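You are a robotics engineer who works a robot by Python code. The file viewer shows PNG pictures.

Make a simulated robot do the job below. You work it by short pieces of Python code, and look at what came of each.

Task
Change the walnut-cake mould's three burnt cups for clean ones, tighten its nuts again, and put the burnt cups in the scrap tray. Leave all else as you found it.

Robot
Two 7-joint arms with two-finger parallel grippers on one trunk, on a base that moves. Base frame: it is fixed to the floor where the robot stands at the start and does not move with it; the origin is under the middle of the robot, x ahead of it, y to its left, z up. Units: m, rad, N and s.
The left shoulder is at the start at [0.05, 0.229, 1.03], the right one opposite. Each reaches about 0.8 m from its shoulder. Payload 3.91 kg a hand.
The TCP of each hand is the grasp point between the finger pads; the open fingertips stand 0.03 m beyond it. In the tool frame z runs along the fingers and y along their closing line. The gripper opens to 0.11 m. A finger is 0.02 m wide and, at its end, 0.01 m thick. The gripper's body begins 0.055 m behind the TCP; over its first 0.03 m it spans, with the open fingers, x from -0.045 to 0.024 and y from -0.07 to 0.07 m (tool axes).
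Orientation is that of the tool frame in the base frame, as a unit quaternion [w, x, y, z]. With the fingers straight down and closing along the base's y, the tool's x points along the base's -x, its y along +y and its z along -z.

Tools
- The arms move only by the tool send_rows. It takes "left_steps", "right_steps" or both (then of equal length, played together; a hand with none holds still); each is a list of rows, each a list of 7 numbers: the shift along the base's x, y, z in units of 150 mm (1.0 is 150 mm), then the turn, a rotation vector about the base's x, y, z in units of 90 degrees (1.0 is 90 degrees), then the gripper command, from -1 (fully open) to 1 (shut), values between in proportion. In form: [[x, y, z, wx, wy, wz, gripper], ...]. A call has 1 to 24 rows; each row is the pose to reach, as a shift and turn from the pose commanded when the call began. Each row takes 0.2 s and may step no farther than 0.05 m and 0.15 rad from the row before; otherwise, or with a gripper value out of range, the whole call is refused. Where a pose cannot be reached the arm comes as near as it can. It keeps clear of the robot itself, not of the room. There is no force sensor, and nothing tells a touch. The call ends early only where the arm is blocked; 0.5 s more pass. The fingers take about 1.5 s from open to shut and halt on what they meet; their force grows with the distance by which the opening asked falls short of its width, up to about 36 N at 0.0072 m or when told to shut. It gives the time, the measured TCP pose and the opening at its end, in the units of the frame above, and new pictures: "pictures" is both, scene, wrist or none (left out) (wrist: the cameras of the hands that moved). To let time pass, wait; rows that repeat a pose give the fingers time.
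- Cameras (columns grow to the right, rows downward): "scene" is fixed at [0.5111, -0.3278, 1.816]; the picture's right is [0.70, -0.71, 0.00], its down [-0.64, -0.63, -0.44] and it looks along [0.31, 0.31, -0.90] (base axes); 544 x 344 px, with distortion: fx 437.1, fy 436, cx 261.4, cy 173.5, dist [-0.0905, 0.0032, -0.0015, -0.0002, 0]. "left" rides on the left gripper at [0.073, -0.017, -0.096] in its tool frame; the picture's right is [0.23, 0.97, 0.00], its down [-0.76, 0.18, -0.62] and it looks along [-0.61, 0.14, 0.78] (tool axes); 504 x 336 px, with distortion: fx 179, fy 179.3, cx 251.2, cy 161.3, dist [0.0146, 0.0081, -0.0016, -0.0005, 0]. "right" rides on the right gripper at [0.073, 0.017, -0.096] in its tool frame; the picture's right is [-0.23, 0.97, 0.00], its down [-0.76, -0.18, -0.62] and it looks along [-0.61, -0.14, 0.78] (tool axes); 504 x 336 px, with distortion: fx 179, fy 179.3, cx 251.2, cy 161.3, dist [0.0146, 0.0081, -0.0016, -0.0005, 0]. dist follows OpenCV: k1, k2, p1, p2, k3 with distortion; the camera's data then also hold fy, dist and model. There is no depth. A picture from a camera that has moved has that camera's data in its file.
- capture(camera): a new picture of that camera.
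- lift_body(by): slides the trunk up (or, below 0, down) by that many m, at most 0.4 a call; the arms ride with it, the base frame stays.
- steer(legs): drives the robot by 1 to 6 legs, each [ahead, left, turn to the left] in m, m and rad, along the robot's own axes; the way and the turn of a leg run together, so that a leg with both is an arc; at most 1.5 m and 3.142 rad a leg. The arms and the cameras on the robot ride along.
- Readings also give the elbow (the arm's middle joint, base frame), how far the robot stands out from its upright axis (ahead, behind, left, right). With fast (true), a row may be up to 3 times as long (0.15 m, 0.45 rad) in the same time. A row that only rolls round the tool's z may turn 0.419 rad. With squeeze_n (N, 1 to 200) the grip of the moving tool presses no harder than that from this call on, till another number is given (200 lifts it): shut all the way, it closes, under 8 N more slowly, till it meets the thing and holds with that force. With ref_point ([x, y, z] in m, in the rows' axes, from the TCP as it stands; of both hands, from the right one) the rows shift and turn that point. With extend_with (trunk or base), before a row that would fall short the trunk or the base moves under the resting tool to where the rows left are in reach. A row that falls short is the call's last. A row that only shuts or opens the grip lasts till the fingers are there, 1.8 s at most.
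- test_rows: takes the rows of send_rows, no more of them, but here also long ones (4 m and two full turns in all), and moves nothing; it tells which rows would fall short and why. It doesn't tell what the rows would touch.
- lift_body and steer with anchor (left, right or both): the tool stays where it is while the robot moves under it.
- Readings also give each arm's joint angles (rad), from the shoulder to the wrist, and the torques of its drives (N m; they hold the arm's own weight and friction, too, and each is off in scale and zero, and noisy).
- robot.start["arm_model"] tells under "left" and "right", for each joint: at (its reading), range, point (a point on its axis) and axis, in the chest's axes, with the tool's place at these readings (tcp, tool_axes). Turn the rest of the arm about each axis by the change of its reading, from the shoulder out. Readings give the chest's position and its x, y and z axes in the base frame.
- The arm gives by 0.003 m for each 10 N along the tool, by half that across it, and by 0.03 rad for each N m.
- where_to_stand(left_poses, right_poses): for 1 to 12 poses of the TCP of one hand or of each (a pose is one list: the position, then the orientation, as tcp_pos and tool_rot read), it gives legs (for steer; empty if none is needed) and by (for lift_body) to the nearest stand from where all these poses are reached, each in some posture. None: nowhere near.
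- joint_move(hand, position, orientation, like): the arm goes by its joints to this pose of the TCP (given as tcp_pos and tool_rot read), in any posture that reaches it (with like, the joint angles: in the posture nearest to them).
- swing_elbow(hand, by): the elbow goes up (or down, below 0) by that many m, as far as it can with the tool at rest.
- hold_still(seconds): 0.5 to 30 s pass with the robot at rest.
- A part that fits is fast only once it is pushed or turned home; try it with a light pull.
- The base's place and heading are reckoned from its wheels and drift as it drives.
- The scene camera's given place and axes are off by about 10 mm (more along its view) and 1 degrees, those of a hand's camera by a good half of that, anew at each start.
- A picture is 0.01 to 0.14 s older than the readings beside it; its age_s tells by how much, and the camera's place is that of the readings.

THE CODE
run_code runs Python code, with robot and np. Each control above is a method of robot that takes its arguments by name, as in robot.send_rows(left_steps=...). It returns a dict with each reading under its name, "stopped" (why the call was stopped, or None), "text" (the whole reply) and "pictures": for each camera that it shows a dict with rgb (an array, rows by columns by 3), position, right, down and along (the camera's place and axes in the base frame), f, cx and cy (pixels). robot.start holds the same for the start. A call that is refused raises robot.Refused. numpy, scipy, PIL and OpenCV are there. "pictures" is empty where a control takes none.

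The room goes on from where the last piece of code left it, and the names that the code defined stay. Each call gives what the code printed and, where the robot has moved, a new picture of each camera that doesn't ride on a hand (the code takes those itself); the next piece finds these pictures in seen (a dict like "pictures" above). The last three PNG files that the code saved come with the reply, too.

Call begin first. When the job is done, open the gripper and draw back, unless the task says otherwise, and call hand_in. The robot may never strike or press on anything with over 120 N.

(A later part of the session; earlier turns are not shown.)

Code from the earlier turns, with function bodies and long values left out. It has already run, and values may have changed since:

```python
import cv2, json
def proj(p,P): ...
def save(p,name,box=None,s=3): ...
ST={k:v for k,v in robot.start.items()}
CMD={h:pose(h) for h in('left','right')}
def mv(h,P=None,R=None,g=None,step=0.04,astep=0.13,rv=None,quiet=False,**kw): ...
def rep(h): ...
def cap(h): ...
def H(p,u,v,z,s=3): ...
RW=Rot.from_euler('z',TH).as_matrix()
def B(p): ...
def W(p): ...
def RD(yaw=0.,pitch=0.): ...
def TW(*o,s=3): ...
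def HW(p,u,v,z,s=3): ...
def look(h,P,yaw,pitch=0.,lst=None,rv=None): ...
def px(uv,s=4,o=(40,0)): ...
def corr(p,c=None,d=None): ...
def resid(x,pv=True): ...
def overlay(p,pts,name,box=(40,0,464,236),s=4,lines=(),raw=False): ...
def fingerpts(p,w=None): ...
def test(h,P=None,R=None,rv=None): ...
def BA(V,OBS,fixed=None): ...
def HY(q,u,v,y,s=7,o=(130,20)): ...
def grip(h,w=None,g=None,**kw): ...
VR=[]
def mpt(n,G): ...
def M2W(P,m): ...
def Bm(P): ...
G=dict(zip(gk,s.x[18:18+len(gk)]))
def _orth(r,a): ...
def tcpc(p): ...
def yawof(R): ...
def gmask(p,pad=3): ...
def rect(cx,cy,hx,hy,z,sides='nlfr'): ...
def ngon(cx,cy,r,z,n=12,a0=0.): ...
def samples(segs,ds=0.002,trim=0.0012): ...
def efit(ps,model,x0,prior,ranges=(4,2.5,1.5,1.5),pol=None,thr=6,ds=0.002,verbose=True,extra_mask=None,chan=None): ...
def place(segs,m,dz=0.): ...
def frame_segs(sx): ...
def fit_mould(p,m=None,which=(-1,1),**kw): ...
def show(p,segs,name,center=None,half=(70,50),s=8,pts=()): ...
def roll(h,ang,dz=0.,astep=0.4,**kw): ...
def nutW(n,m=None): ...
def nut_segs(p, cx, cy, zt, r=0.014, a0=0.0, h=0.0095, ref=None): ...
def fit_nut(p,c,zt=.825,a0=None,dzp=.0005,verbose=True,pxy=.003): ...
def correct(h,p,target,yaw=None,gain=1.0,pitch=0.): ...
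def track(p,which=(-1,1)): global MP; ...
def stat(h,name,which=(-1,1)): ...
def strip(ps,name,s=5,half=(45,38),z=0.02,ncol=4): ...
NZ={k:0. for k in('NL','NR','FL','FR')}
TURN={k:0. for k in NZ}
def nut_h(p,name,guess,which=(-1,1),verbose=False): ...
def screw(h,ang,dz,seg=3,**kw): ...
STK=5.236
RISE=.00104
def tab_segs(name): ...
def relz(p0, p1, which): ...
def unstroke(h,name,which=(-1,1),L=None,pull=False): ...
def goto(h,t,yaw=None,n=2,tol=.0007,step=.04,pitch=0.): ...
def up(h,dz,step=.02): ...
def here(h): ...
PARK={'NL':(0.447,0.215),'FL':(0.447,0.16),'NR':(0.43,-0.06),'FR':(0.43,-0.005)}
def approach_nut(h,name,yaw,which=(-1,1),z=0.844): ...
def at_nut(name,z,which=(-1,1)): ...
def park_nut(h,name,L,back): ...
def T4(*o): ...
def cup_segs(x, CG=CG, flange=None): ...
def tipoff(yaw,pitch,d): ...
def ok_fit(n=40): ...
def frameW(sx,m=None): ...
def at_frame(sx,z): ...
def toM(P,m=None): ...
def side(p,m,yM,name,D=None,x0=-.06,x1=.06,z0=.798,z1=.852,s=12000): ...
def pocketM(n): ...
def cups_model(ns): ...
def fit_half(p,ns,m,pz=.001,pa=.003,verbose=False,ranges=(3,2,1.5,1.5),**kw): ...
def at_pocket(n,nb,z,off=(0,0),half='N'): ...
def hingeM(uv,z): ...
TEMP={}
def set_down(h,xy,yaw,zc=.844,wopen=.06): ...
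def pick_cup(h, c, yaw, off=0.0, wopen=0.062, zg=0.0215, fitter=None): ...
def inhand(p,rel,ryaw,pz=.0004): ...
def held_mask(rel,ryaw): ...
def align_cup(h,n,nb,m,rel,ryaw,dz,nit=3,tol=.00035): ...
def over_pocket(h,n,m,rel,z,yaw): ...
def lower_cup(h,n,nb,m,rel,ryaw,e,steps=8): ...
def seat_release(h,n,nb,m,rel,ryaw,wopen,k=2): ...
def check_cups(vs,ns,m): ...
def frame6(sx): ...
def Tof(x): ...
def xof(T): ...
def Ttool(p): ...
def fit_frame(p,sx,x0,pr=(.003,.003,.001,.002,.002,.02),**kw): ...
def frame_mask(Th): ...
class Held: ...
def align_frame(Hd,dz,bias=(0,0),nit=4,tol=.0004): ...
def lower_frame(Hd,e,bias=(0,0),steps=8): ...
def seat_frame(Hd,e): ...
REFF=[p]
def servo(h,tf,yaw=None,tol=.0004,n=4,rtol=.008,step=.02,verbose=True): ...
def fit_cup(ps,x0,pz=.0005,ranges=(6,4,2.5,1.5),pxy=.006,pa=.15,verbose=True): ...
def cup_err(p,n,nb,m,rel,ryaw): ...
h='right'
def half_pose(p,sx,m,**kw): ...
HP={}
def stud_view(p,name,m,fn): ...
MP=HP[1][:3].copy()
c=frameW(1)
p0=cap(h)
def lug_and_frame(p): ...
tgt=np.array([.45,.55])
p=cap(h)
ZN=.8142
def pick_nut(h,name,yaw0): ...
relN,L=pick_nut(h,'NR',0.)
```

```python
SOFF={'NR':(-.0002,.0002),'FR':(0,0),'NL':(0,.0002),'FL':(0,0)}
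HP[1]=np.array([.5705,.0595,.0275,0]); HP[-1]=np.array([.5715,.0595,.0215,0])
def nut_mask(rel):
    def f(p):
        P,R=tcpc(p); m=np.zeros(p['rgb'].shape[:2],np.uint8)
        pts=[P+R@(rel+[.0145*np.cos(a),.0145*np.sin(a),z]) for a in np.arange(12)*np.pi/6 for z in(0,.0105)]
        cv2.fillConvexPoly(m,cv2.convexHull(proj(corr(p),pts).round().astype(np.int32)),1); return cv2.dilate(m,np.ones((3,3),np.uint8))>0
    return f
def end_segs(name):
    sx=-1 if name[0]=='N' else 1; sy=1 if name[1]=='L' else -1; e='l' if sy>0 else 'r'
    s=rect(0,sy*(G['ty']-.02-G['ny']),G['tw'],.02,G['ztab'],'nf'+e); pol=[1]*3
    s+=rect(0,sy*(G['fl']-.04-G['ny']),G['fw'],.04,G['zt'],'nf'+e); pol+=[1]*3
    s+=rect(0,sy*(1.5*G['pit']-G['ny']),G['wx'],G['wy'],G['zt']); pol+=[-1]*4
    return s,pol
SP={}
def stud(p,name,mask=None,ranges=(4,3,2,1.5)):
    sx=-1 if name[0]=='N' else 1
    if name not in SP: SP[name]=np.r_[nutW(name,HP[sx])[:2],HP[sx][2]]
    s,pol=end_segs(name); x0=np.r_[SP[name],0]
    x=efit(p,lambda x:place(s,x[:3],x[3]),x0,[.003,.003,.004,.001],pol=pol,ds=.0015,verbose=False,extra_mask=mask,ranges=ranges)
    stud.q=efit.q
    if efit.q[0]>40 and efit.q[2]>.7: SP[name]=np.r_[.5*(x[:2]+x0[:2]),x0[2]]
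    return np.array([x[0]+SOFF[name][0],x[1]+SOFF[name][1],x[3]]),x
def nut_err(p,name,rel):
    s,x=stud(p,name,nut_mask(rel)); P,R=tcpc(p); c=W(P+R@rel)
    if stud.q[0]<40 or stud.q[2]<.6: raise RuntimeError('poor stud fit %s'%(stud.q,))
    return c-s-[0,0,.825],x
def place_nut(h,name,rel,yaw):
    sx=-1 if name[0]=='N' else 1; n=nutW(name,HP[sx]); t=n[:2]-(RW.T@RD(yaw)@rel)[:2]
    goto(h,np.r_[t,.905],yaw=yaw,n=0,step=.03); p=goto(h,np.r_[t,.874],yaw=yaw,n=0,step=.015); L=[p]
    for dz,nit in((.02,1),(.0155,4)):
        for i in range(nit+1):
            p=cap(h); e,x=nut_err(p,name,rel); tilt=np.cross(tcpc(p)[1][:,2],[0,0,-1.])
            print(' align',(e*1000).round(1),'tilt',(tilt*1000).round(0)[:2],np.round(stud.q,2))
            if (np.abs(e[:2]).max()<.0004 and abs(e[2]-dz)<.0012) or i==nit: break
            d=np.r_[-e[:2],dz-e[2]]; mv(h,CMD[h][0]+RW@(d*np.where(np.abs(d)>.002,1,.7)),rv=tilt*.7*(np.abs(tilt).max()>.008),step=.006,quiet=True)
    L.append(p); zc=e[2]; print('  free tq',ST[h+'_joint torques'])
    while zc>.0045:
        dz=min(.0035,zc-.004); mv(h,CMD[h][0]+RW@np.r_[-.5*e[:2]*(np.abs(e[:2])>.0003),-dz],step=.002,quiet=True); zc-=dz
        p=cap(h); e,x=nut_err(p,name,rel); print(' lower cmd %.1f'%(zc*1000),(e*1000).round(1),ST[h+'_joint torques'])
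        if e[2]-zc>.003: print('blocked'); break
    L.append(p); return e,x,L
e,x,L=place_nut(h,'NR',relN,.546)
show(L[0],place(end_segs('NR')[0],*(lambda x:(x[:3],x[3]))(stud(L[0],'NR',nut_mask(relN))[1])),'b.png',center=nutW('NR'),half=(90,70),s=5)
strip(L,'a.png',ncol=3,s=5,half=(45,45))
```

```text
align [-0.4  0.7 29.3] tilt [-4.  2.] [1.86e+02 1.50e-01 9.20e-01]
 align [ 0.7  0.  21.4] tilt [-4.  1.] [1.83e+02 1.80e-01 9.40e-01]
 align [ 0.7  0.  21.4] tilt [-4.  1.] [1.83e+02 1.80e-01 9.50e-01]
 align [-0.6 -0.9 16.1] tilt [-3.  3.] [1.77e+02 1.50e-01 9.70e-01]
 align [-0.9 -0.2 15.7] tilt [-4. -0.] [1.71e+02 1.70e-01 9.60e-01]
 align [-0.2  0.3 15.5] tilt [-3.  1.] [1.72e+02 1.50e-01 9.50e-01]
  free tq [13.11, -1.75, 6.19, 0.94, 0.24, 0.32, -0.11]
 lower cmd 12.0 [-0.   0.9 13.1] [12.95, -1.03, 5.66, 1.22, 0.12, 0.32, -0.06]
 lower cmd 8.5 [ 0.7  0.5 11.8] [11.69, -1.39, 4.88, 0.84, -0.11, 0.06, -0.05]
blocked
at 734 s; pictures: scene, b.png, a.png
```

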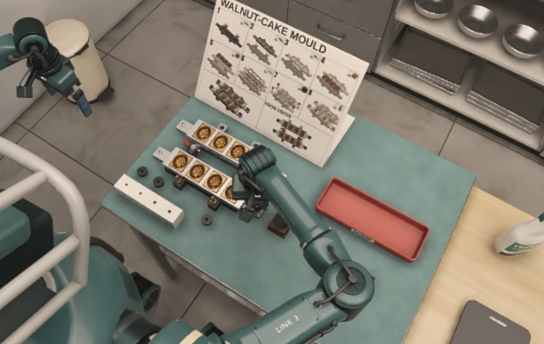

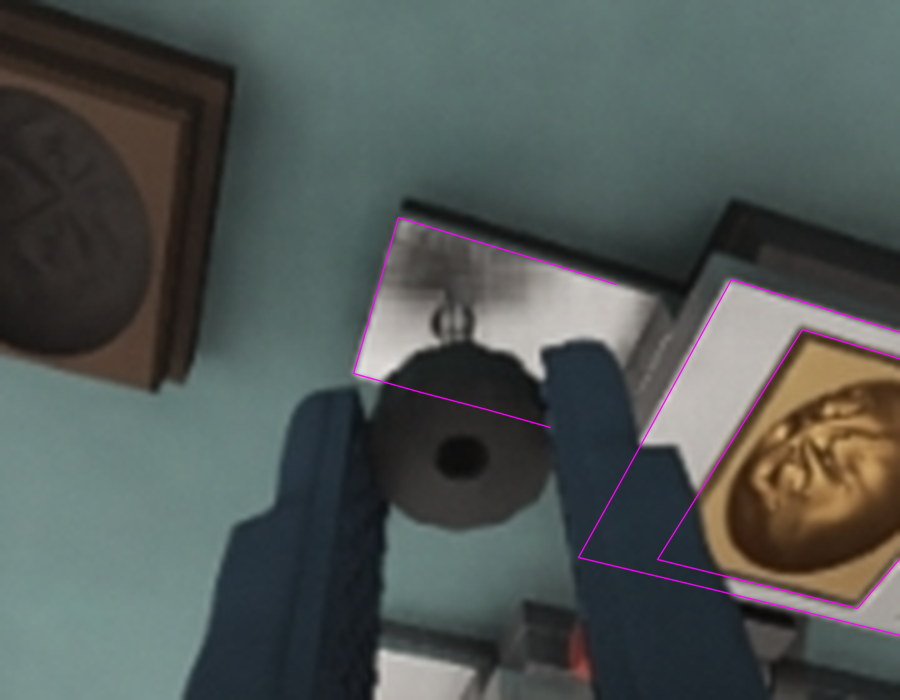

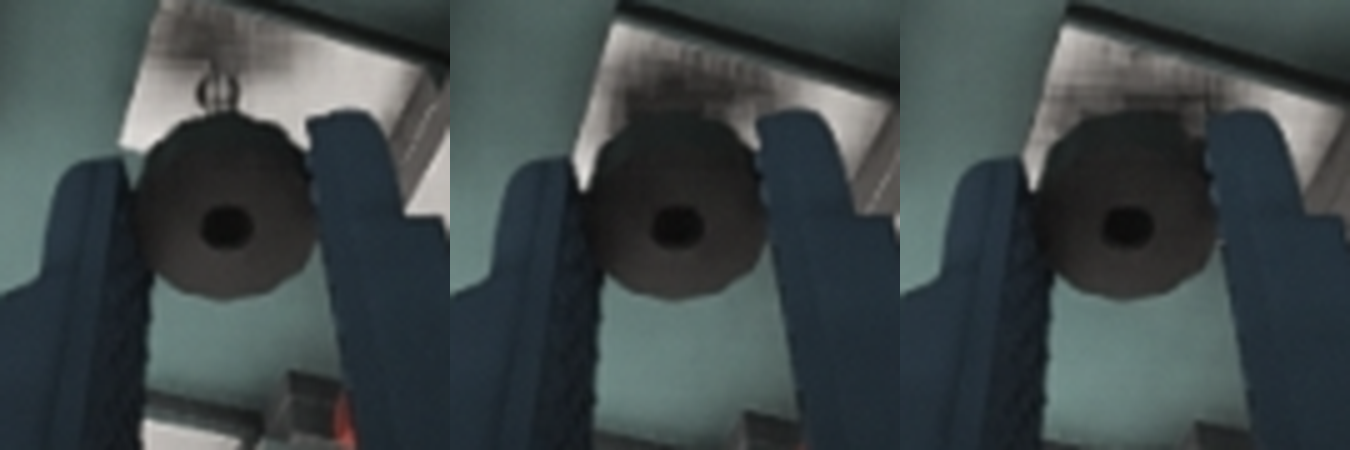

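```python
for i in range(3):
    mv(h,CMD[h][0]+RW@np.r_[-.8*e[:2]*(np.abs(e[:2])>.0002),0],quiet=True)
    p=cap(h); e,x=nut_err(p,'NR',relN); print((e*1000).round(1),ST[h+'_joint torques'])
    if e[2]<.010: break
```

```text
[0.5 0.4 9.6] [13.58, -0.26, 5.91, 0.93, -0.15, 0.45, -0.14]
at 735 s; pictures: scene
```

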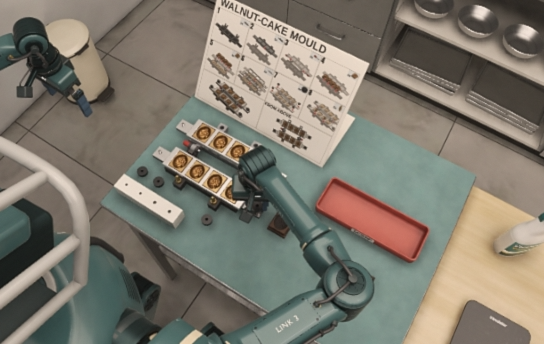

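```python
for dz in (.0025,.002,.0015,.0015):
    mv(h,CMD[h][0]+RW@np.r_[-.4*e[:2]*(np.abs(e[:2])>.0003),-dz],step=.002,quiet=True)
    p=cap(h); e,x=nut_err(p,'NR',relN); print((e*1000).round(1),ST[h+'_joint torques'])
strip([p],'a.png',s=6)
```

```text
[0.4 0.9 6.6] [13.48, -1.22, 5.84, 0.91, 0.03, 0.4, -0.09]
[0.  1.3 4.6] [13.18, -0.36, 5.91, 0.23, -0.2, 0.6, -0.16]
[-0.   1.3  4.7] [12.15, -0.67, 5.03, 0.05, -0.28, 0.45, -0.08]
[0.  1.3 4.6] [10.28, 0.25, 3.94, 0.03, -0.13, 0.63, -0.19]
at 737 s; pictures: scene, a.png
```

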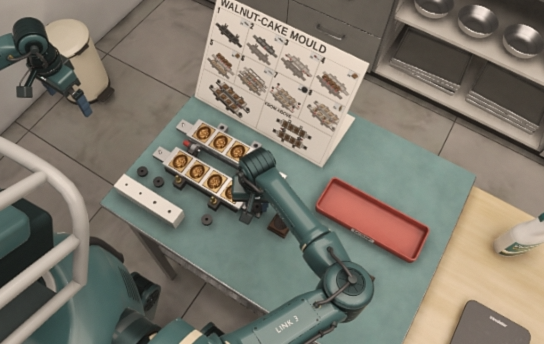

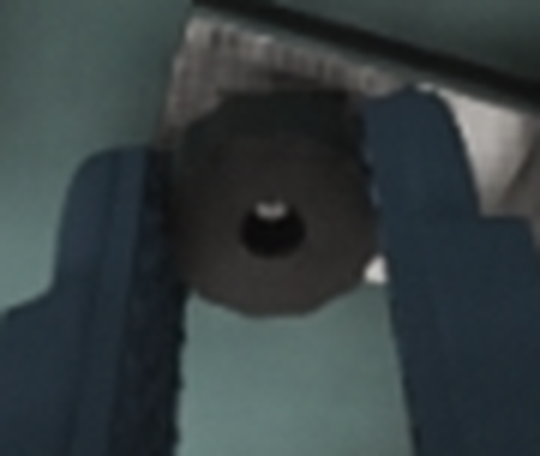

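```python
mv(h,CMD[h][0]+RW@[0,.0005,.001],quiet=True)
screw(h,-STK,-RISE); p0=cap(h); e0,x=nut_err(p0,'NR',relN); print((e0*1000).round(1),ST[h+'_joint torques'],ST[h+'_joint angles'][6])
up(h,.005); p1=cap(h); e1,x=nut_err(p1,'NR',relN); print('pull',(e1*1000).round(1),ST[h+'_joint torques'])
up(h,-.003)
strip([p0,p1],'a.png',s=6)
```

```text
[-0.7  0.3  4.7] [10.54, -0.81, 4.06, 2.23, 0.07, 0.79, -0.05] 2.58
pull [-0.6  0.3  4.7] [14.84, 1.02, 6.74, 3.32, 0.21, 1.42, -0.06]
at 742 s; pictures: scene, a.png
```

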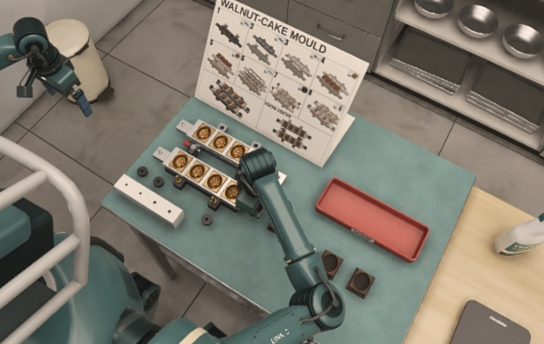

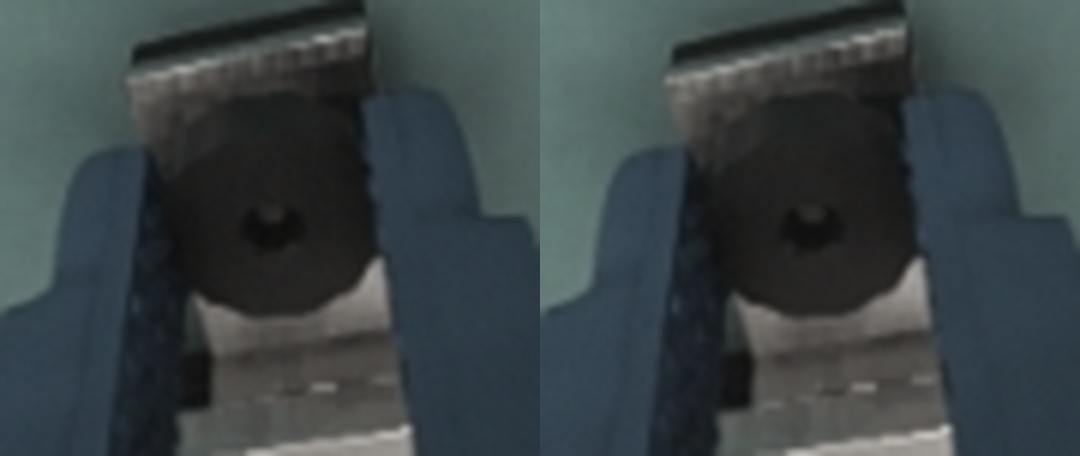

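```python
def nut_state(p,name,guess):
    s,x=stud(p,name,nut_mask(np.array([0,0,.019])))
    f=fit_nut(p,s[:2],zt=.825+s[2]+guess,dzp=.003,pxy=.0002,verbose=False); return f[2]-.825-s[2],f[4],s
def at_nut2(name,press=0.):
    def tf(p):
        s,x=stud(p,name,nut_mask(np.array([0,0,.019]))); good=stud.q[0]>40 and stud.q[2]>.7
        if not good: s=np.r_[SP[name][:2]+SOFF[name],0]
        f=fit_nut(p,s[:2],zt=.825+NZ[name]+s[2],dzp=.0002,pxy=.002,verbose=False); n=s[:2].copy()
        if efit.q[0]>15 and efit.q[2]>.7:
            if np.linalg.norm(f[:2]-n)>.0015: print('   nut/stud fit differ',((f[:2]-n)*1000).round(1),good)
            n=.3*n+.7*f[:2]
        elif not good: raise RuntimeError('no fit')
        return np.r_[n,.844+NZ[name]+s[2]]
    return tf
def regrip(h,name,back=STK,L=None):
    grip(h,.036); pe=cap(h); z0=nut_state(pe,name,NZ[name])[0]
    roll(h,back,astep=.38,quiet=True); p=cap(h); z,a,s=nut_state(p,name,NZ[name])
    print(name,'turns %.2f'%(TURN[name]/2/np.pi),'expect %.1f'%(NZ[name]*1000),'rise %.1f / %.1f'%(z0*1000,z*1000),'ang %.1f'%(np.degrees(a)%30),'stud',s.round(4))
    if L is not None: L.append(p)
    p=servo(h,at_nut2(name),n=3,tol=.0005,verbose=False); d=correct(h,p,at_nut2(name)(p))[0]
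    grip(h,g=1.0); print('   d',(d*1000).round(1),'w',ST[h+'_width'],ST[h+'_joint torques'])
def instroke(h,name,L=None):
    regrip(h,name,L=L); screw(h,-STK,-RISE); TURN[name]+=STK; NZ[name]-=RISE; print('   end',ST[h+'_joint torques'],ST[h+'_width'])
TURN['NR']=STK; NZ['NR']=.005-RISE
L=[]
for i in range(3): instroke(h,'NR',L)
regrip(h,'NR',L=L)
strip(L,'a.png',s=4)
```

```text
NR turns 0.83 expect 4.0 rise 5.0 / 4.5 ang 9.4 stud [ 0.5214 -0.0946  0.0011]
   d [-0.1  0.3 -0.3] w 0.0268 [12.71, -0.26, 5.72, 0.21, -0.12, 0.62, -0.08]
   end [11.91, 0.71, 5.14, 2.75, 0.01, 1.06, -0.08] 0.0268
NR turns 1.67 expect 2.9 rise 4.2 / 3.1 ang 8.2 stud [ 0.5221 -0.094   0.0006]
   d [ 0.5 -1.3 -0.1] w 0.0266 [12.59, -2.01, 5.87, 1.59, 0.59, 0.15, -0.19]
   end [11.27, -1.51, 4.41, 2.57, 0.25, 0.23, -0.05] 0.0266
NR turns 2.50 expect 1.9 rise 4.5 / 2.6 ang 9.4 stud [ 0.522  -0.0939  0.0008]
   d [ 0.2 -0.6 -0.3] w 0.025 [13.03, -1.22, 5.7, 1.44, 0.22, 0.34, -0.06]
   end [12.69, -1.63, 5.56, 2.09, -0.2, -0.03, -0.04] 0.025
NR turns 3.33 expect 0.8 rise 2.4 / 1.6 ang 8.3 stud [ 0.5223 -0.0936 -0.    ]
   d [-0.2  0.5 -0.2] w 0.0267 [13.4, -0.27, 5.52, 0.2, -0.19, 0.72, -0.01]
at 777 s; pictures: scene, a.png
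```

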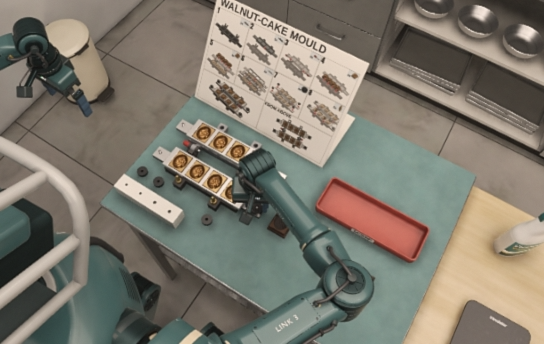

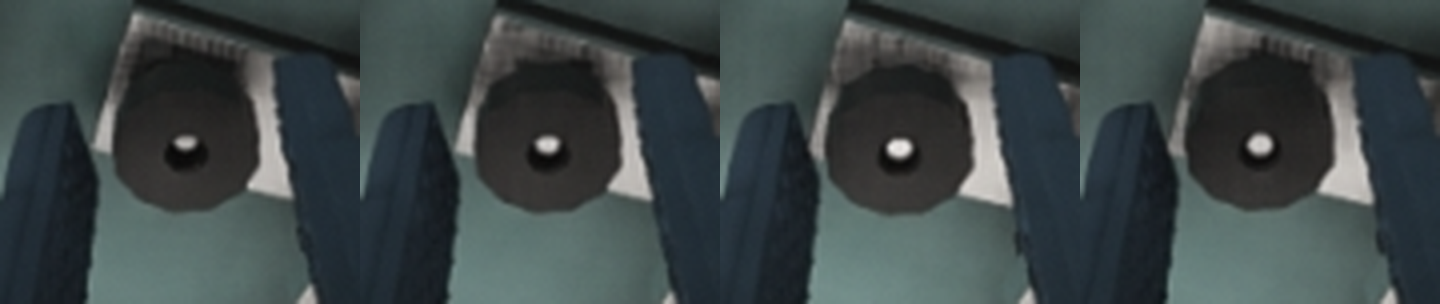

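```python
import inspect
print(PARK,NZ,TURN,SP,SOFF,HP,TEMP)
rep('right')
print({k:v for k,v in ST.items() if k not in('pictures','text')})
```

```text
{'NL': (np.float64(0.44830529194012136), np.float64(0.2150869326030329)), 'FL': (np.float64(0.4470870857996837), np.float64(0.16076157503495986)), 'NR': (np.float64(0.4266863685277007), np.float64(-0.058598824736355935)), 'FR': (np.float64(0.43224954597002274), np.float64(-0.004825063514098926))} {'NL': np.float64(0.005537793544719776), 'NR': 0.00084, 'FL': np.float64(0.003981425744916056), 'FR': 0.005} {'NL': 31.444000000000003, 'NR': 20.944, 'FL': 26.18, 'FR': 31.416} {'NR': array([ 0.52260044, -0.09426882,  0.0215    ])} {'NR': (-0.0002, 0.0002), 'FR': (0, 0), 'NL': (0, 0.0002), 'FL': (0, 0)} {-1: array([0.5715, 0.0595, 0.0215, 0.    ]), 1: array([0.5705, 0.0595, 0.0275, 0.    ])} {'N2': (array([ 0.50095814, -0.39313662,  0.8445434 ]), np.float64(-1.5510371762329103)), 'N4': (array([ 0.4991873 , -0.3100478 ,  0.84616606]), np.float64(-1.5484184098959601)), 'F1': (array([ 0.52395883, -0.16365821,  0.84576228]), np.float64(1.599509971797903))}
right t 777.0 p [ 0.8217 -0.0286  0.8457] err [-1.8  0.7 -0.3] rerr [ 0.006  0.002 -0.   ] w 0.0267 q [ 1.35  0.51 -1.59  1.65 -1.78  1.46 -2.52] tq [13.4, -0.27, 5.52, 0.2, -0.19, 0.72, -0.01]
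{'stopped': None, 'clock': 777.0, 'left_tcp_pos': [0.6432, 0.4354, 0.9984], 'left_tool_rot': [0.002, -0.113, 0.994, -0.001], 'left_width': 0.1099, 'left_joint angles': [1.463, 1.386, -1.283, 1.92, -1.525, 1.745, -2.608], 'left_joint torques': [11.77, 0.22, 3.77, -1.0, 0.14, -0.07, -0.14], 'left_elbow': [0.3565, 0.5062, 1.1351], 'right_tcp_pos': [0.8217, -0.0286, 0.8457], 'right_tool_rot': [0.001, -0.374, 0.927, 0.002], 'right_width': 0.0267, 'right_joint angles': [1.346, 0.506, -1.592, 1.651, -1.778, 1.456, -2.525], 'right_joint torques': [13.4, -0.27, 5.52, 0.2, -0.19, 0.72, -0.01], 'right_elbow': [0.7477, -0.3208, 1.0737], 'trunk travel left (down, up)': [-0.356, 0.147], 'robot x, y, heading': [0.351, -0.0344, 0.227], 'stands out': [0.51, 0.295, 0.593, 0.421], 'chest position': [0.3527, -0.0381, 1.1368], 'chest axes': [[0.9746, 0.2238, 0.0001], [-0.2238, 0.9746, -0.0002], [-0.0001, 0.0002, 1.0]], 'arm_model': {'left': {'at': [1.75458, 0.73793, -1.26432, 1.55945, -1.42628, 1.99893, -2.26596], 'range': [[-1.15192, 2.96706], [-0.40143, 2.56563], [-2.56563, 2.56563], [0.03491, 2.51327], [-2.86234, 2.86234], [-2.00713, 2.00713], [-3.00197, 3.00197]], 'point': [[0.05, 0.1646, 0.0], [0.05, 0.229, 0.0], [0.1176, 0.2916, 0.0126], [0.287, 0.4235, 0.0502], [0.3574, 0.3701, 0.0927], [0.4765, 0.2278, 0.1774], [0.4765, 0.2278, 0.1224]], 'axis': [[0.0, -1.0, 0.0], [-0.1828, 0.0, 0.9832], [-0.7273, -0.6728, -0.1352], [0.3738, -0.2232, -0.9002], [-0.5837, 0.6977, -0.4154], [0.7671, 0.6415, -0.0005], [0.0002, 0.0004, 1.0]], 'slides': [False, False, False, False, False, False, False], 'tcp': [0.4765, 0.2277, -0.0126], 'tool_axes': [[-1.0, -0.0013, 0.0002], [-0.0013, 1.0, -0.0004], [-0.0002, -0.0004, -1.0]]}, 'right': {'at': [1.79594, 0.45117, -1.11335, 1.89316, -1.16797, 2.00992, -1.55928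], 'range': [[-1.15192, 2.96706], [-0.40143, 2.56563], [-2.56563, 2.56563], [0.03491, 2.51327], [-2.86234, 2.86234], [-2.00713, 2.00713], [-3.00197, 3.00197]], 'point': [[0.05, -0.1646, 0.0], [0.05, -0.229, 0.0], [0.1316, -0.2695, 0.0187], [0.3276, -0.348, 0.0726], [0.3451, -0.2644, 0.1207], [0.3431, -0.08, 0.2079], [0.3431, -0.0798, 0.1529]], 'axis': [[0.0, -1.0, 0.0], [0.2232, 0.0, -0.9748], [0.8773, -0.436, 0.2008], [-0.3879, -0.3974, 0.8316], [-0.0098, 0.904, 0.4275], [-0.9999, -0.0108, -0.0001], [0.0001, 0.0025, -1.0]], 'slides': [False, False, False, False, False, False, False], 'tcp': [0.3431, -0.0795, 0.0179], 'tool_axes': [[-1.0, 0.0007, -0.0001], [0.0007, 1.0, 0.0025], [0.0001, 0.0025, -1.0]]}}, "right joints allow a turn about the tool's z of": [5.76, -0.349], "left joints allow a turn about the tool's z of": [0.349, -5.585]}
at 777 s; pictures: none, as the robot has not moved
```

```python
def j7(h): return ST[h+'_joint torques'][6]
def tighten(h,name,maxang,step=.3,lim=.3,base=None):
    sgn=1 if h=='right' else -1
    base=base if base is not None else (-.09 if h=='right' else -.12)
    done=0;log=[];dz=0
    while done<maxang-1e-6:
        a=min(step,maxang-done)
        roll(h,-a,quiet=True); done+=a; TURN[name]+=a; NZ[name]-=RISE*a/STK; dz+=RISE*a/STK
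        t=sgn*(j7(h)-base); log.append((round(done,2),round(t,2),ST[h+'_joint angles'][6],ST[h+'_width']))
        if t>lim: break
        if dz>.0004: up(h,-dz); dz=0
    print(log); return done,t
h='right'
print(tighten(h,'NR',4.8)); rep(h); p=cap(h); save(p,'a.png',None,2) if False else None
```

```text
[(0.3, 0.07, -2.227, 0.0267), (0.6, 0.08, -1.932, 0.0267), (0.9, 0.1, -1.635, 0.0267), (1.2, 0.04, -1.337, 0.0267), (1.5, 0.07, -1.042, 0.0267), (1.8, 0.07, -0.75, 0.0267), (2.1, 0.06, -0.457, 0.0267), (2.4, 0.05, -0.164, 0.0267), (2.7, 0.09, 0.134, 0.0267), (3.0, 0.08, 0.426, 0.0267), (3.3, 0.08, 0.723, 0.0266), (3.6, 0.05, 1.011, 0.0266), (3.9, 0.14, 1.302, 0.0266), (4.2, 0.15, 1.593, 0.0266), (4.5, 0.17, 1.88, 0.0266), (4.8, 0.25, 2.168, 0.0266)]
(4.799999999999999, 0.25)
right t 788.0 p [ 0.8233 -0.0273  0.845 ] err [-0.2  2.  -0.1] rerr [-0.001 -0.001  0.007] w 0.0266 q [ 1.03  0.45 -1.17  1.65 -2.05  1.73  2.17] tq [11.56, -1.12, 4.55, 2.44, 0.08, 0.34, 0.16]
at 788 s; pictures: scene
```

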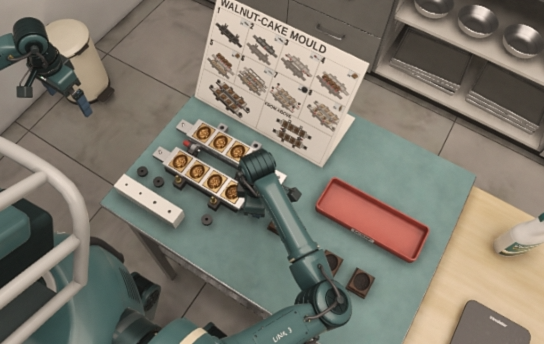

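```python
print(tighten(h,'NR',.7,step=.1,lim=.5)); rep(h); p=cap(h); save(p,'a.png',None,2)
```

```text
[(0.1, 0.21, 2.264, 0.0266), (0.2, 0.26, 2.36, 0.0266), (0.3, 0.27, 2.452, 0.0266), (0.4, 0.33, 2.55, 0.0266), (0.5, 0.3, 2.641, 0.0266), (0.6, 0.3, 2.737, 0.0266), (0.7, 0.38, 2.831, 0.0266)]
(0.7, 0.38)
right t 791.6 p [ 0.8229 -0.0274  0.8449] err [-0.6  1.9 -0.2] rerr [-0.001 -0.     0.009] w 0.0266 q [ 0.96  0.42 -1.08  1.65 -2.12  1.8   2.83] tq [10.55, -1.66, 4.82, 2.35, 0.16, 0.38, 0.29]
at 792 s; pictures: scene, a.png
```

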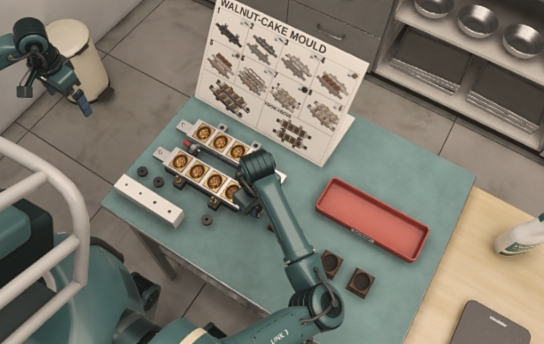

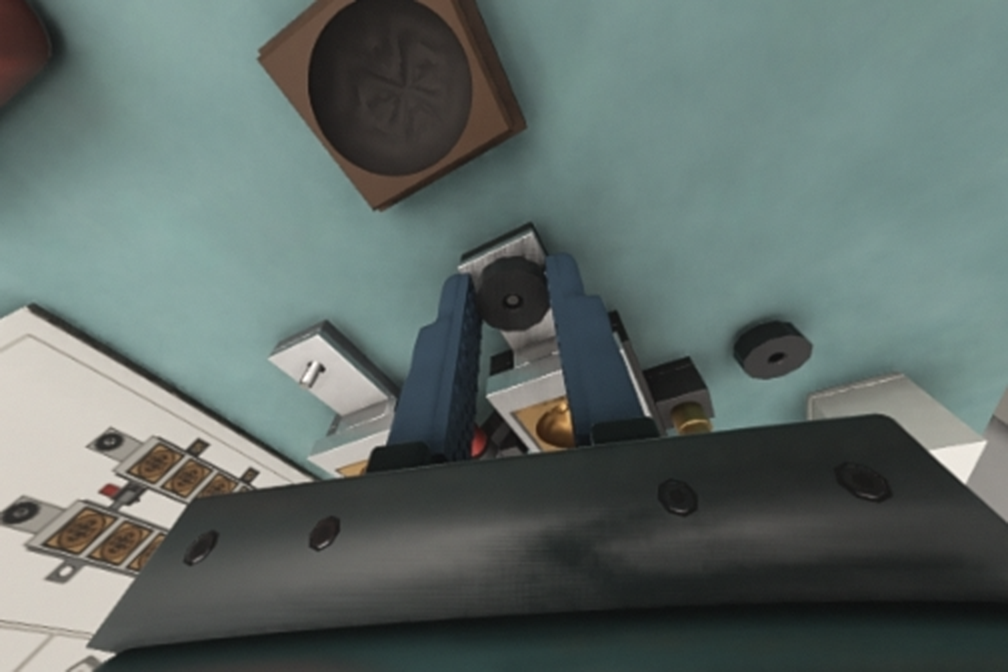

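```python
grip(h,.038); print(j7(h)); pe=cap(h); print(nut_state(pe,'NR',0.0))
roll(h,2.8,astep=.38,quiet=True); p=cap(h); print(nut_state(p,'NR',0.0)); save(p,'a.png',(150,60,350,220),5)
up(h,.07); p=cap(h); save(p,'b.png',None,2.5); rep(h); print(yawof(tcpc(p)[1]))
```

```text
-0.08
(np.float64(0.0017484904145733777), np.float64(0.4180422622038431), array([ 5.22785137e-01, -9.38064277e-02,  7.03661388e-05]))
(np.float64(6.906321330947936e-05), np.float64(0.3789791182059455), array([ 5.21482256e-01, -9.42457216e-02,  2.04667265e-04]))
right t 795.9 p [ 0.8251 -0.0271  0.915 ] err [ 1.6  2.2 -0.1] rerr [-0.005  0.001 -0.001] w 0.0374 q [ 1.31  0.49 -1.33  1.68 -1.78  1.71  0.17] tq [12.57, -1.75, 5.69, 1.03, 0.12, 0.32, -0.15]
-2.155458651754109
at 796 s; pictures: scene, a.png, b.png
```

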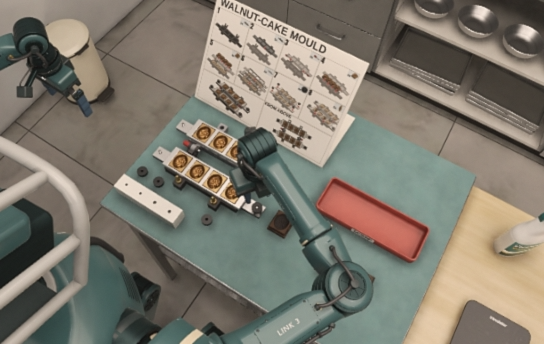

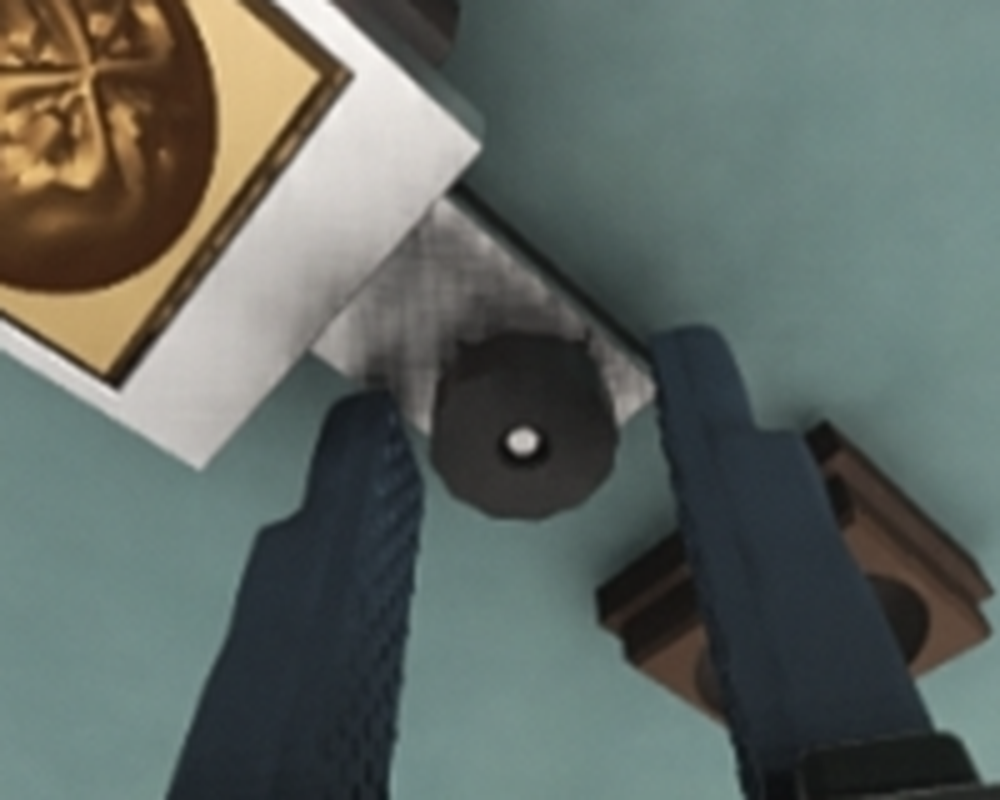

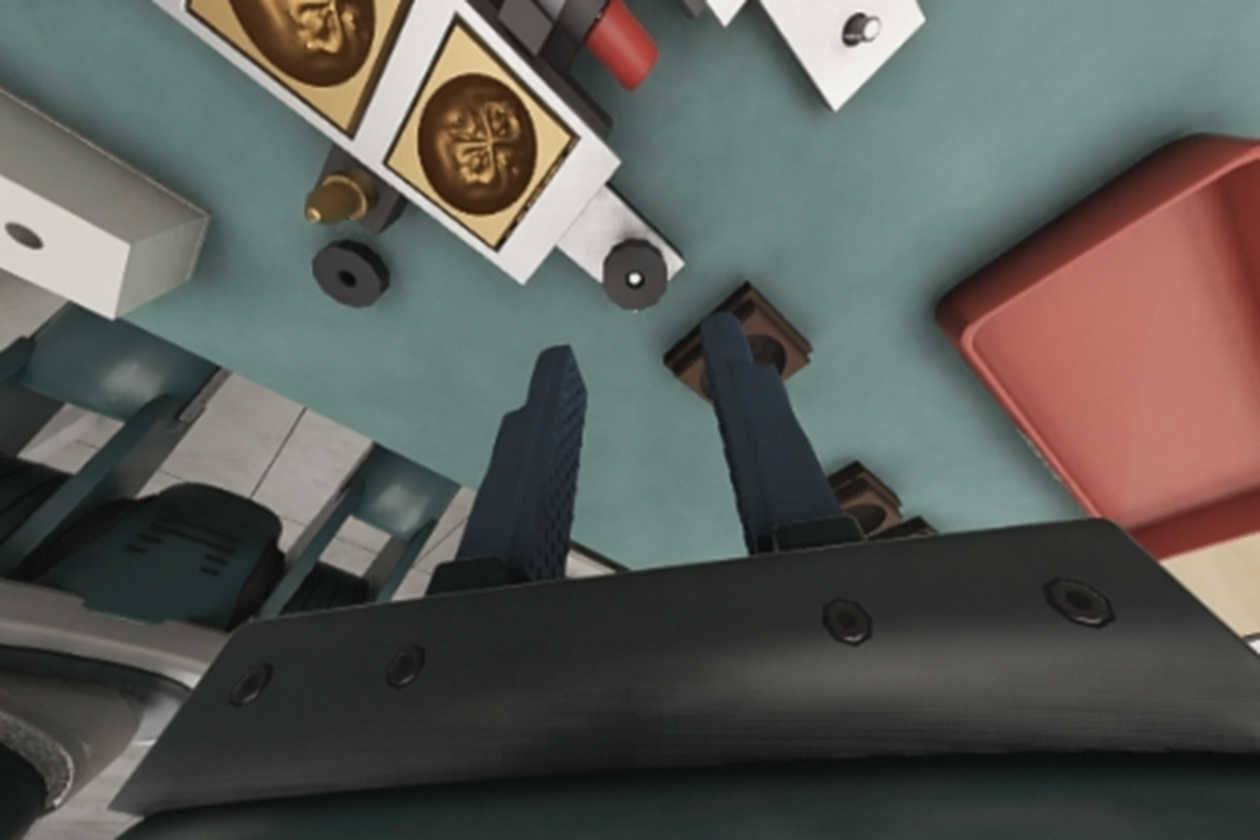

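```python
import os
print(os.getcwd(), os.listdir('.'))
roll(h,2.155+.3,astep=.38,quiet=True)
p=goto(h,[.47,-.02,.95],yaw=.3,n=0); rep(h)
save(p,'a.png',None,2.5)
s=robot.capture(camera='scene')['pictures']['scene']; save(s,'b.png',(190,0,375,170),6)
```

```text
/workdir/runs/start0 ['now.json', '.link', 's0.png', 'r.png', '.new', 'a.png', '.mark', 'c.png', '.shown', 's2.png', 's1.png', 'l.png', 'printed.txt', 'pics', 'b.png']
right t 798.8 p [0.758  0.0336 0.9515] err [ 1.4  3.2 -0.9] rerr [ 0.006 -0.002 -0.   ] w 0.0374 q [ 1.46  0.34 -1.43  1.77 -1.66  1.69 -2.01] tq [12.08, -0.99, 6.02, 0.32, 0.29, 0.22, -0.15]
at 799 s; pictures: scene, a.png, b.png
```

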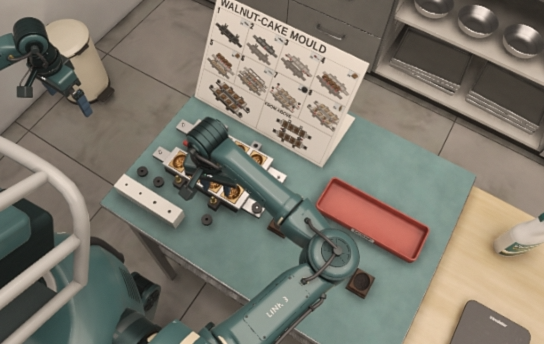

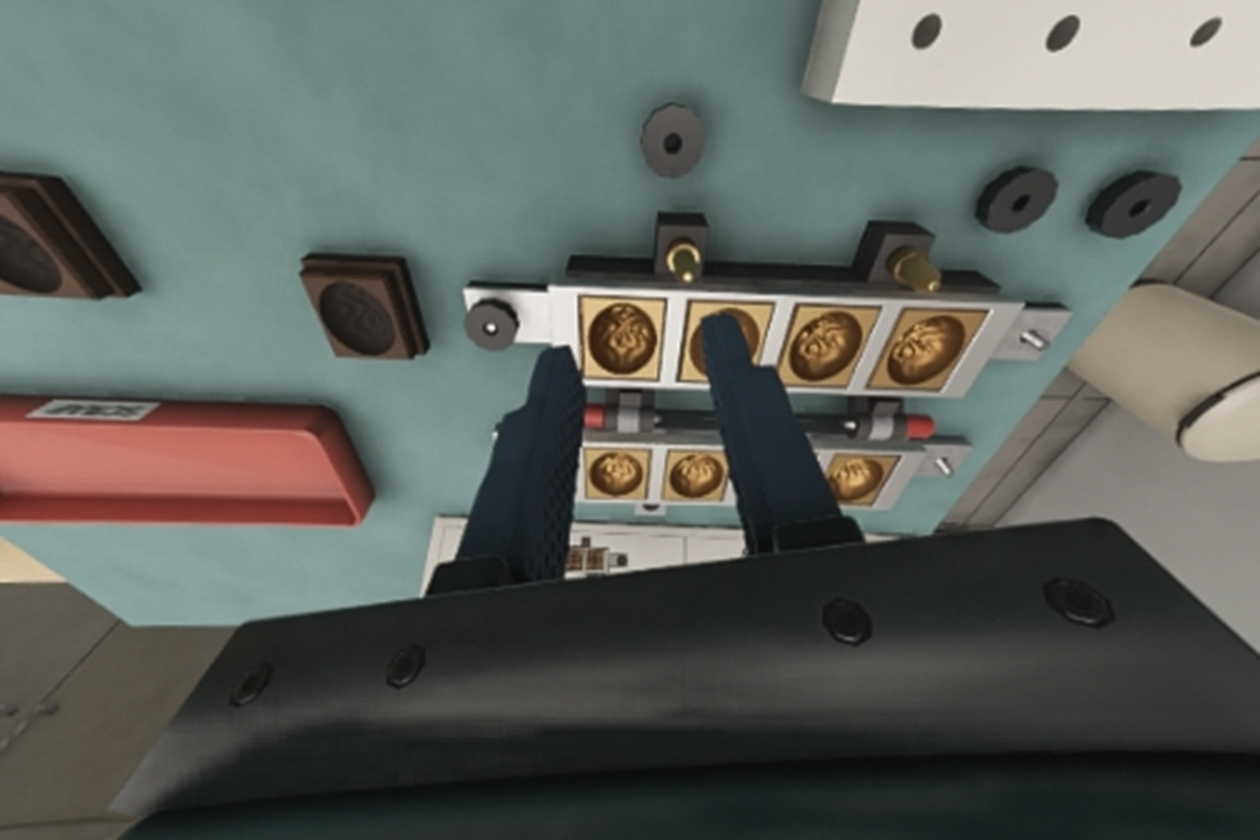

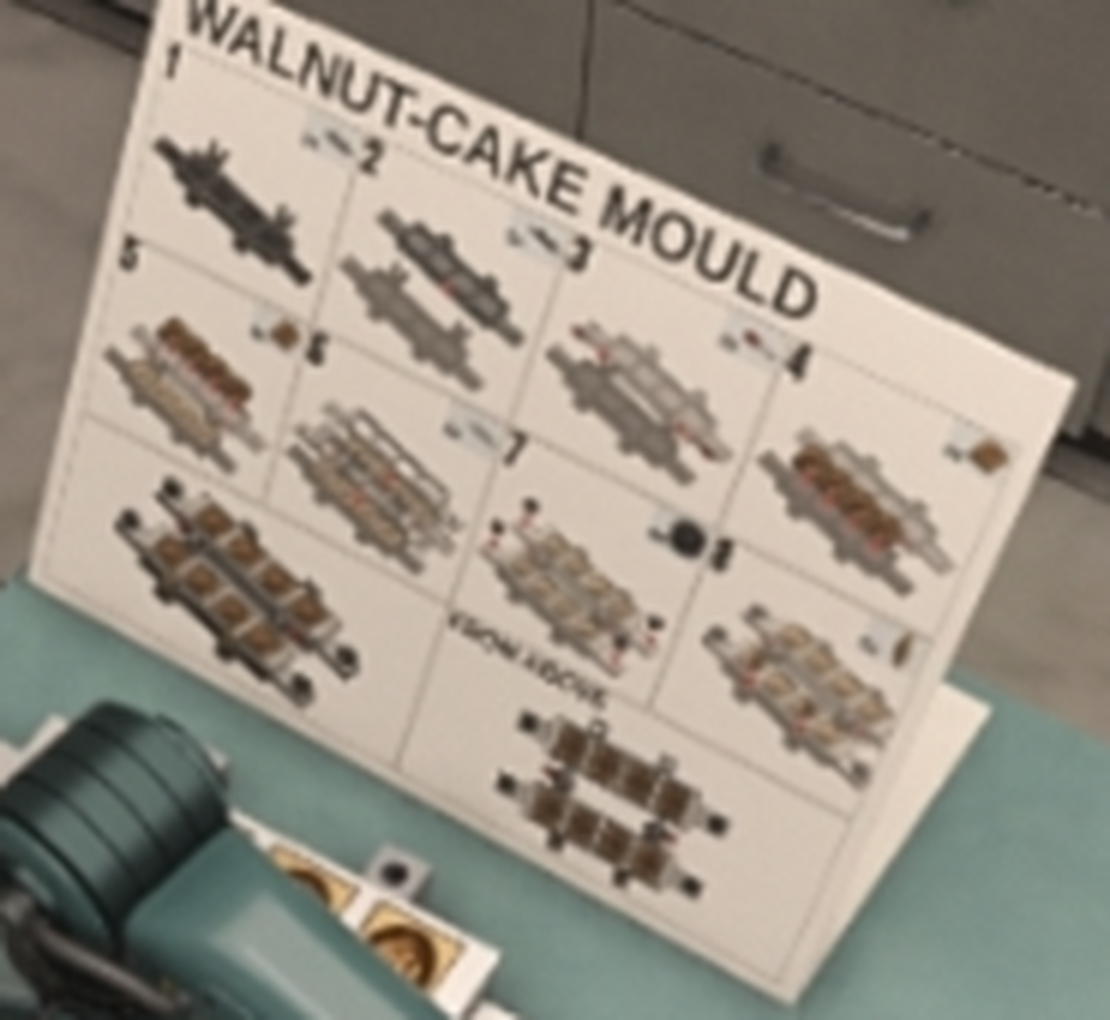

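```python
rel,L=pick_nut(h,'FR',0.1); print(rel); strip([l['rgb'] if isinstance(l,dict) else l for l in L],'a.png',3,1) if False else None
save(L[1],'a.png',(150,60,350,220),4); save(cap(h),'b.png',None,2)
```

```text
nut [ 0.4313 -0.0059  0.8142  0.0141  0.1491] yaw -0.113
 servo 0 d [-0.3  0.2 -2.2] rv [-2.  2.  0.]
 servo 1 d [ 1.3 -0.3 -1.6] rv [-3.  3.  0.]
 servo 2 d [1.4 0.4 0. ] rv [-1.  3.  0.]
 servo 3 d [-0.8  0.5  1.1] rv [-2.  2.  0.]
right t 805.1 p [0.7149 0.0381 0.8328] err [-0.3  0.9 -0. ] rerr [ 0.004 -0.007  0.   ] w 0.0269 q [ 1.25  0.32 -1.58  1.82 -1.9   1.54 -1.51] tq [11.39, -2.15, 5.48, 1.54, 0.28, 0.35, -0.06]
before grip [ 0.9  0.3 18.2]
in hand [ 1.1 -0.3 18.2] [23.    0.08  1.  ]
in hand [ 1.  -0.2 18.2] [19.    0.09  1.  ]
[ 0.0010227  -0.0002      0.01818379]
at 807 s; pictures: scene, a.png, b.png
```

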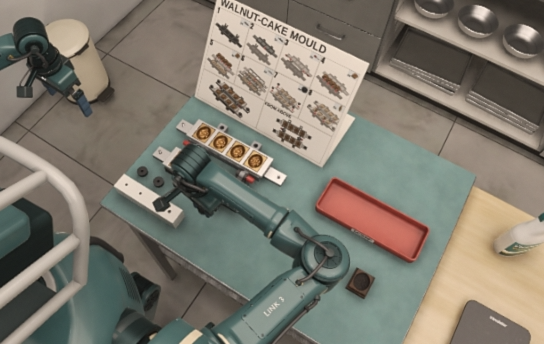

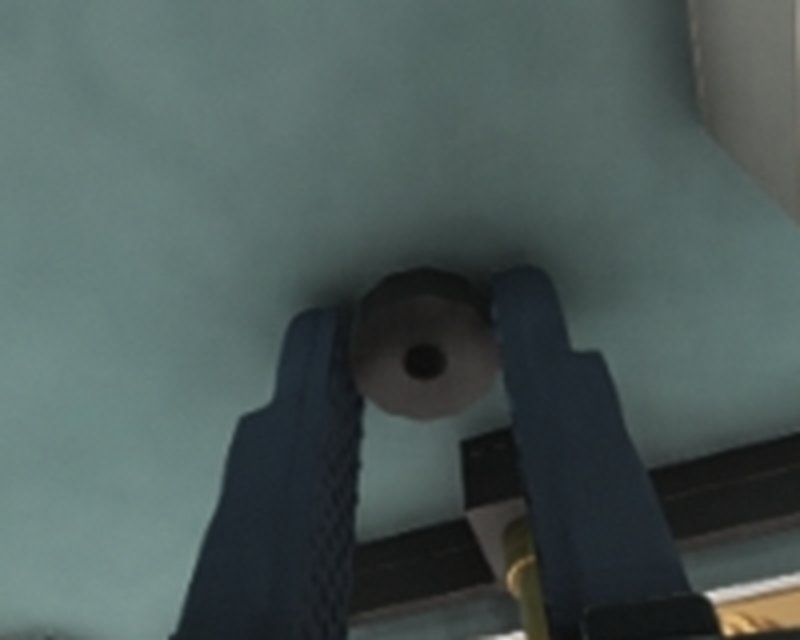

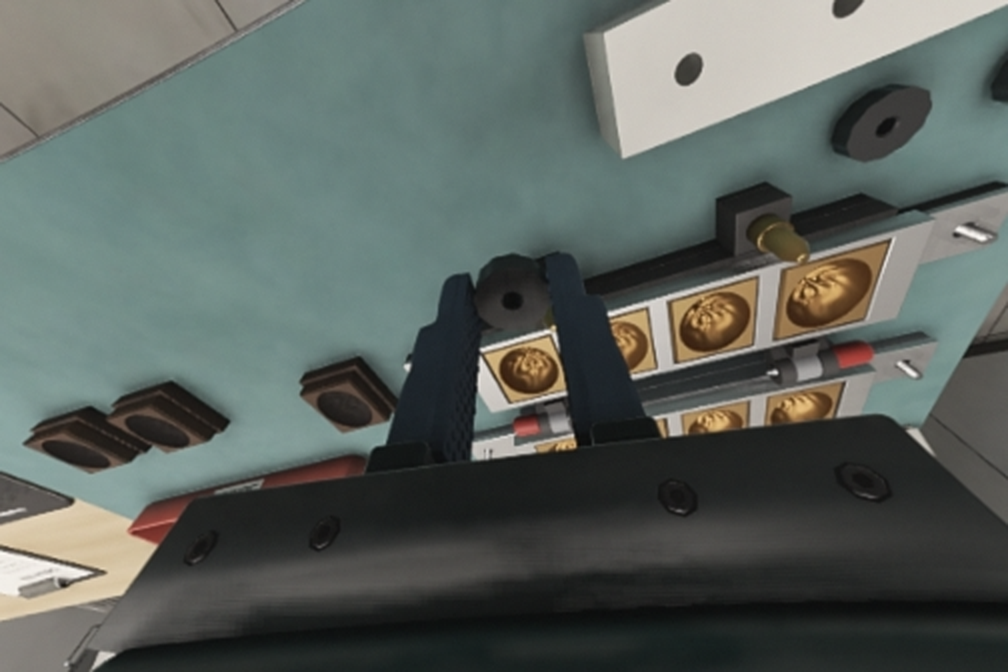

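```python
up(h,.02)
goto(h,[.60,-.091,.925],yaw=.45,n=0,step=.03)
e,x,L=place_nut(h,'FR',rel,.45); rep(h); strip(L,'a.png',ncol=3)
```

```text
align [-0.  -0.6 29.9] tilt [-0.  1.] [2.13e+02 1.40e-01 9.30e-01]
 align [ 0.3  0.7 19.4] tilt [-2.  1.] [2.01e+02 1.30e-01 9.10e-01]
 align [ 0.3  0.7 19.4] tilt [-2.  1.] [2.01e+02 1.30e-01 9.10e-01]
 align [-0.7  0.1 16.9] tilt [-1.  2.] [1.96e+02 1.30e-01 9.30e-01]
 align [ 0.4  0.4 15.4] tilt [-1. -0.] [1.97e+02 1.40e-01 9.10e-01]
 align [ 0.3  0.6 15.4] tilt [-1.  0.] [1.97e+02 1.40e-01 8.90e-01]
 align [-0.4  0.3 15.1] tilt [-3. -1.] [1.96e+02 1.30e-01 9.10e-01]
  free tq [15.43, -1.29, 5.23, 1.07, 0.14, 0.26, -0.04]
 lower cmd 11.6 [ 0.3 -0.5 11.5] [15.18, -1.75, 4.72, 0.69, 0.15, 0.33, -0.17]
 lower cmd 8.1 [ 0.3 -0.1  9.1] [15.95, -1.64, 4.96, 0.38, 0.03, 0.54, -0.06]
 lower cmd 4.6 [0.3 0.2 5.5] [15.24, -1.29, 5.06, 0.94, 0.09, 0.29, -0.07]
 lower cmd 4.0 [0.2 0.2 5.5] [14.75, -1.59, 4.96, 0.81, 0.07, 0.31, -0.06]
right t 817.0 p [ 0.9235 -0.003   0.8497] err [-1.5  0.8  0.5] rerr [ 0.004  0.    -0.001] w 0.0269 q [ 1.35  0.28 -1.5   1.09 -1.77  1.48 -2.78] tq [14.75, -1.59, 4.96, 0.81, 0.07, 0.31, -0.06]
at 817 s; pictures: scene, a.png
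```

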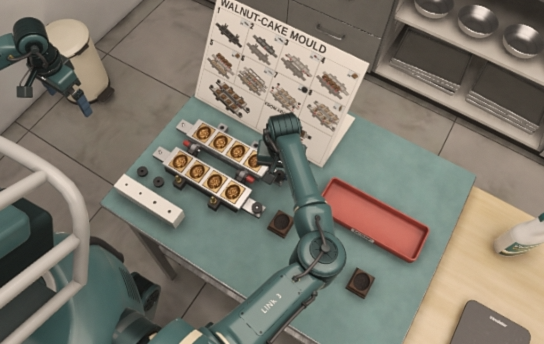

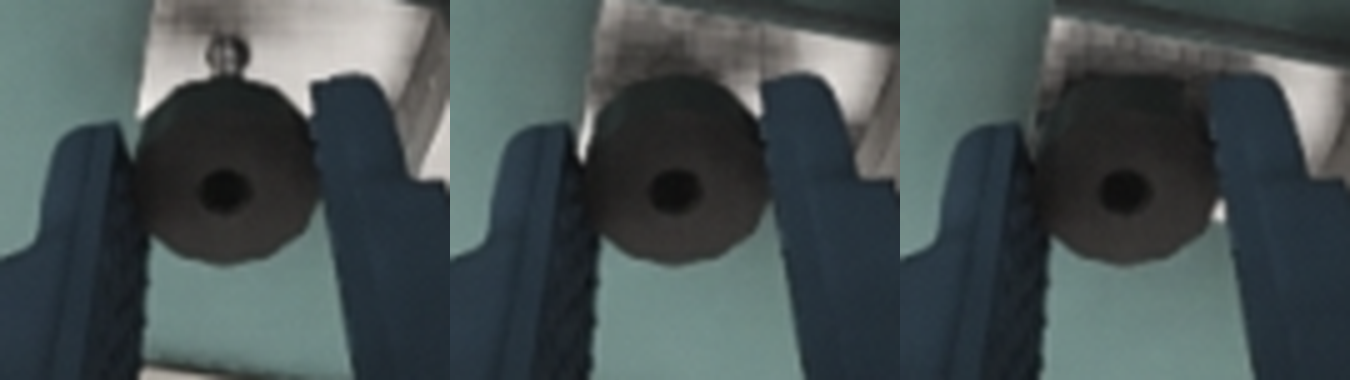

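```python
def seat(h,name,rel,n=2,dz=.0008):
    for i in range(n):
        up(h,-dz,step=.002); p=cap(h); e,x=nut_err(p,name,rel); print(' press',(e*1000).round(1),ST[h+'_joint torques'])
    return e
e=seat(h,'FR',rel)
if e[2]<.0056:
    screw(h,-STK,-RISE); TURN['FR']=STK; NZ['FR']=.005-RISE; rep(h); p=cap(h); print((nut_err(p,'FR',rel)[0]*1000).round(1)); strip([p],'a.png')
```

```text
press [0.2 0.6 4.7] [14.69, -2.04, 4.55, 0.61, 0.02, 0.19, -0.11]
 press [0.2 0.6 4.7] [13.36, -1.2, 3.65, -0.22, -0.12, 0.11, -0.13]
right t 822.0 p [ 0.9241 -0.0026  0.8484] err [-0.9  1.2  1.9] rerr [-0.001  0.003 -0.002] w 0.0269 q [ 1.15  0.23 -1.11  1.09 -2.1   1.67  2.39] tq [13.75, -0.74, 3.37, 2.27, -0.35, -0.44, 0.01]
[-0.3 -0.5  4.8]
at 822 s; pictures: scene, a.png
```

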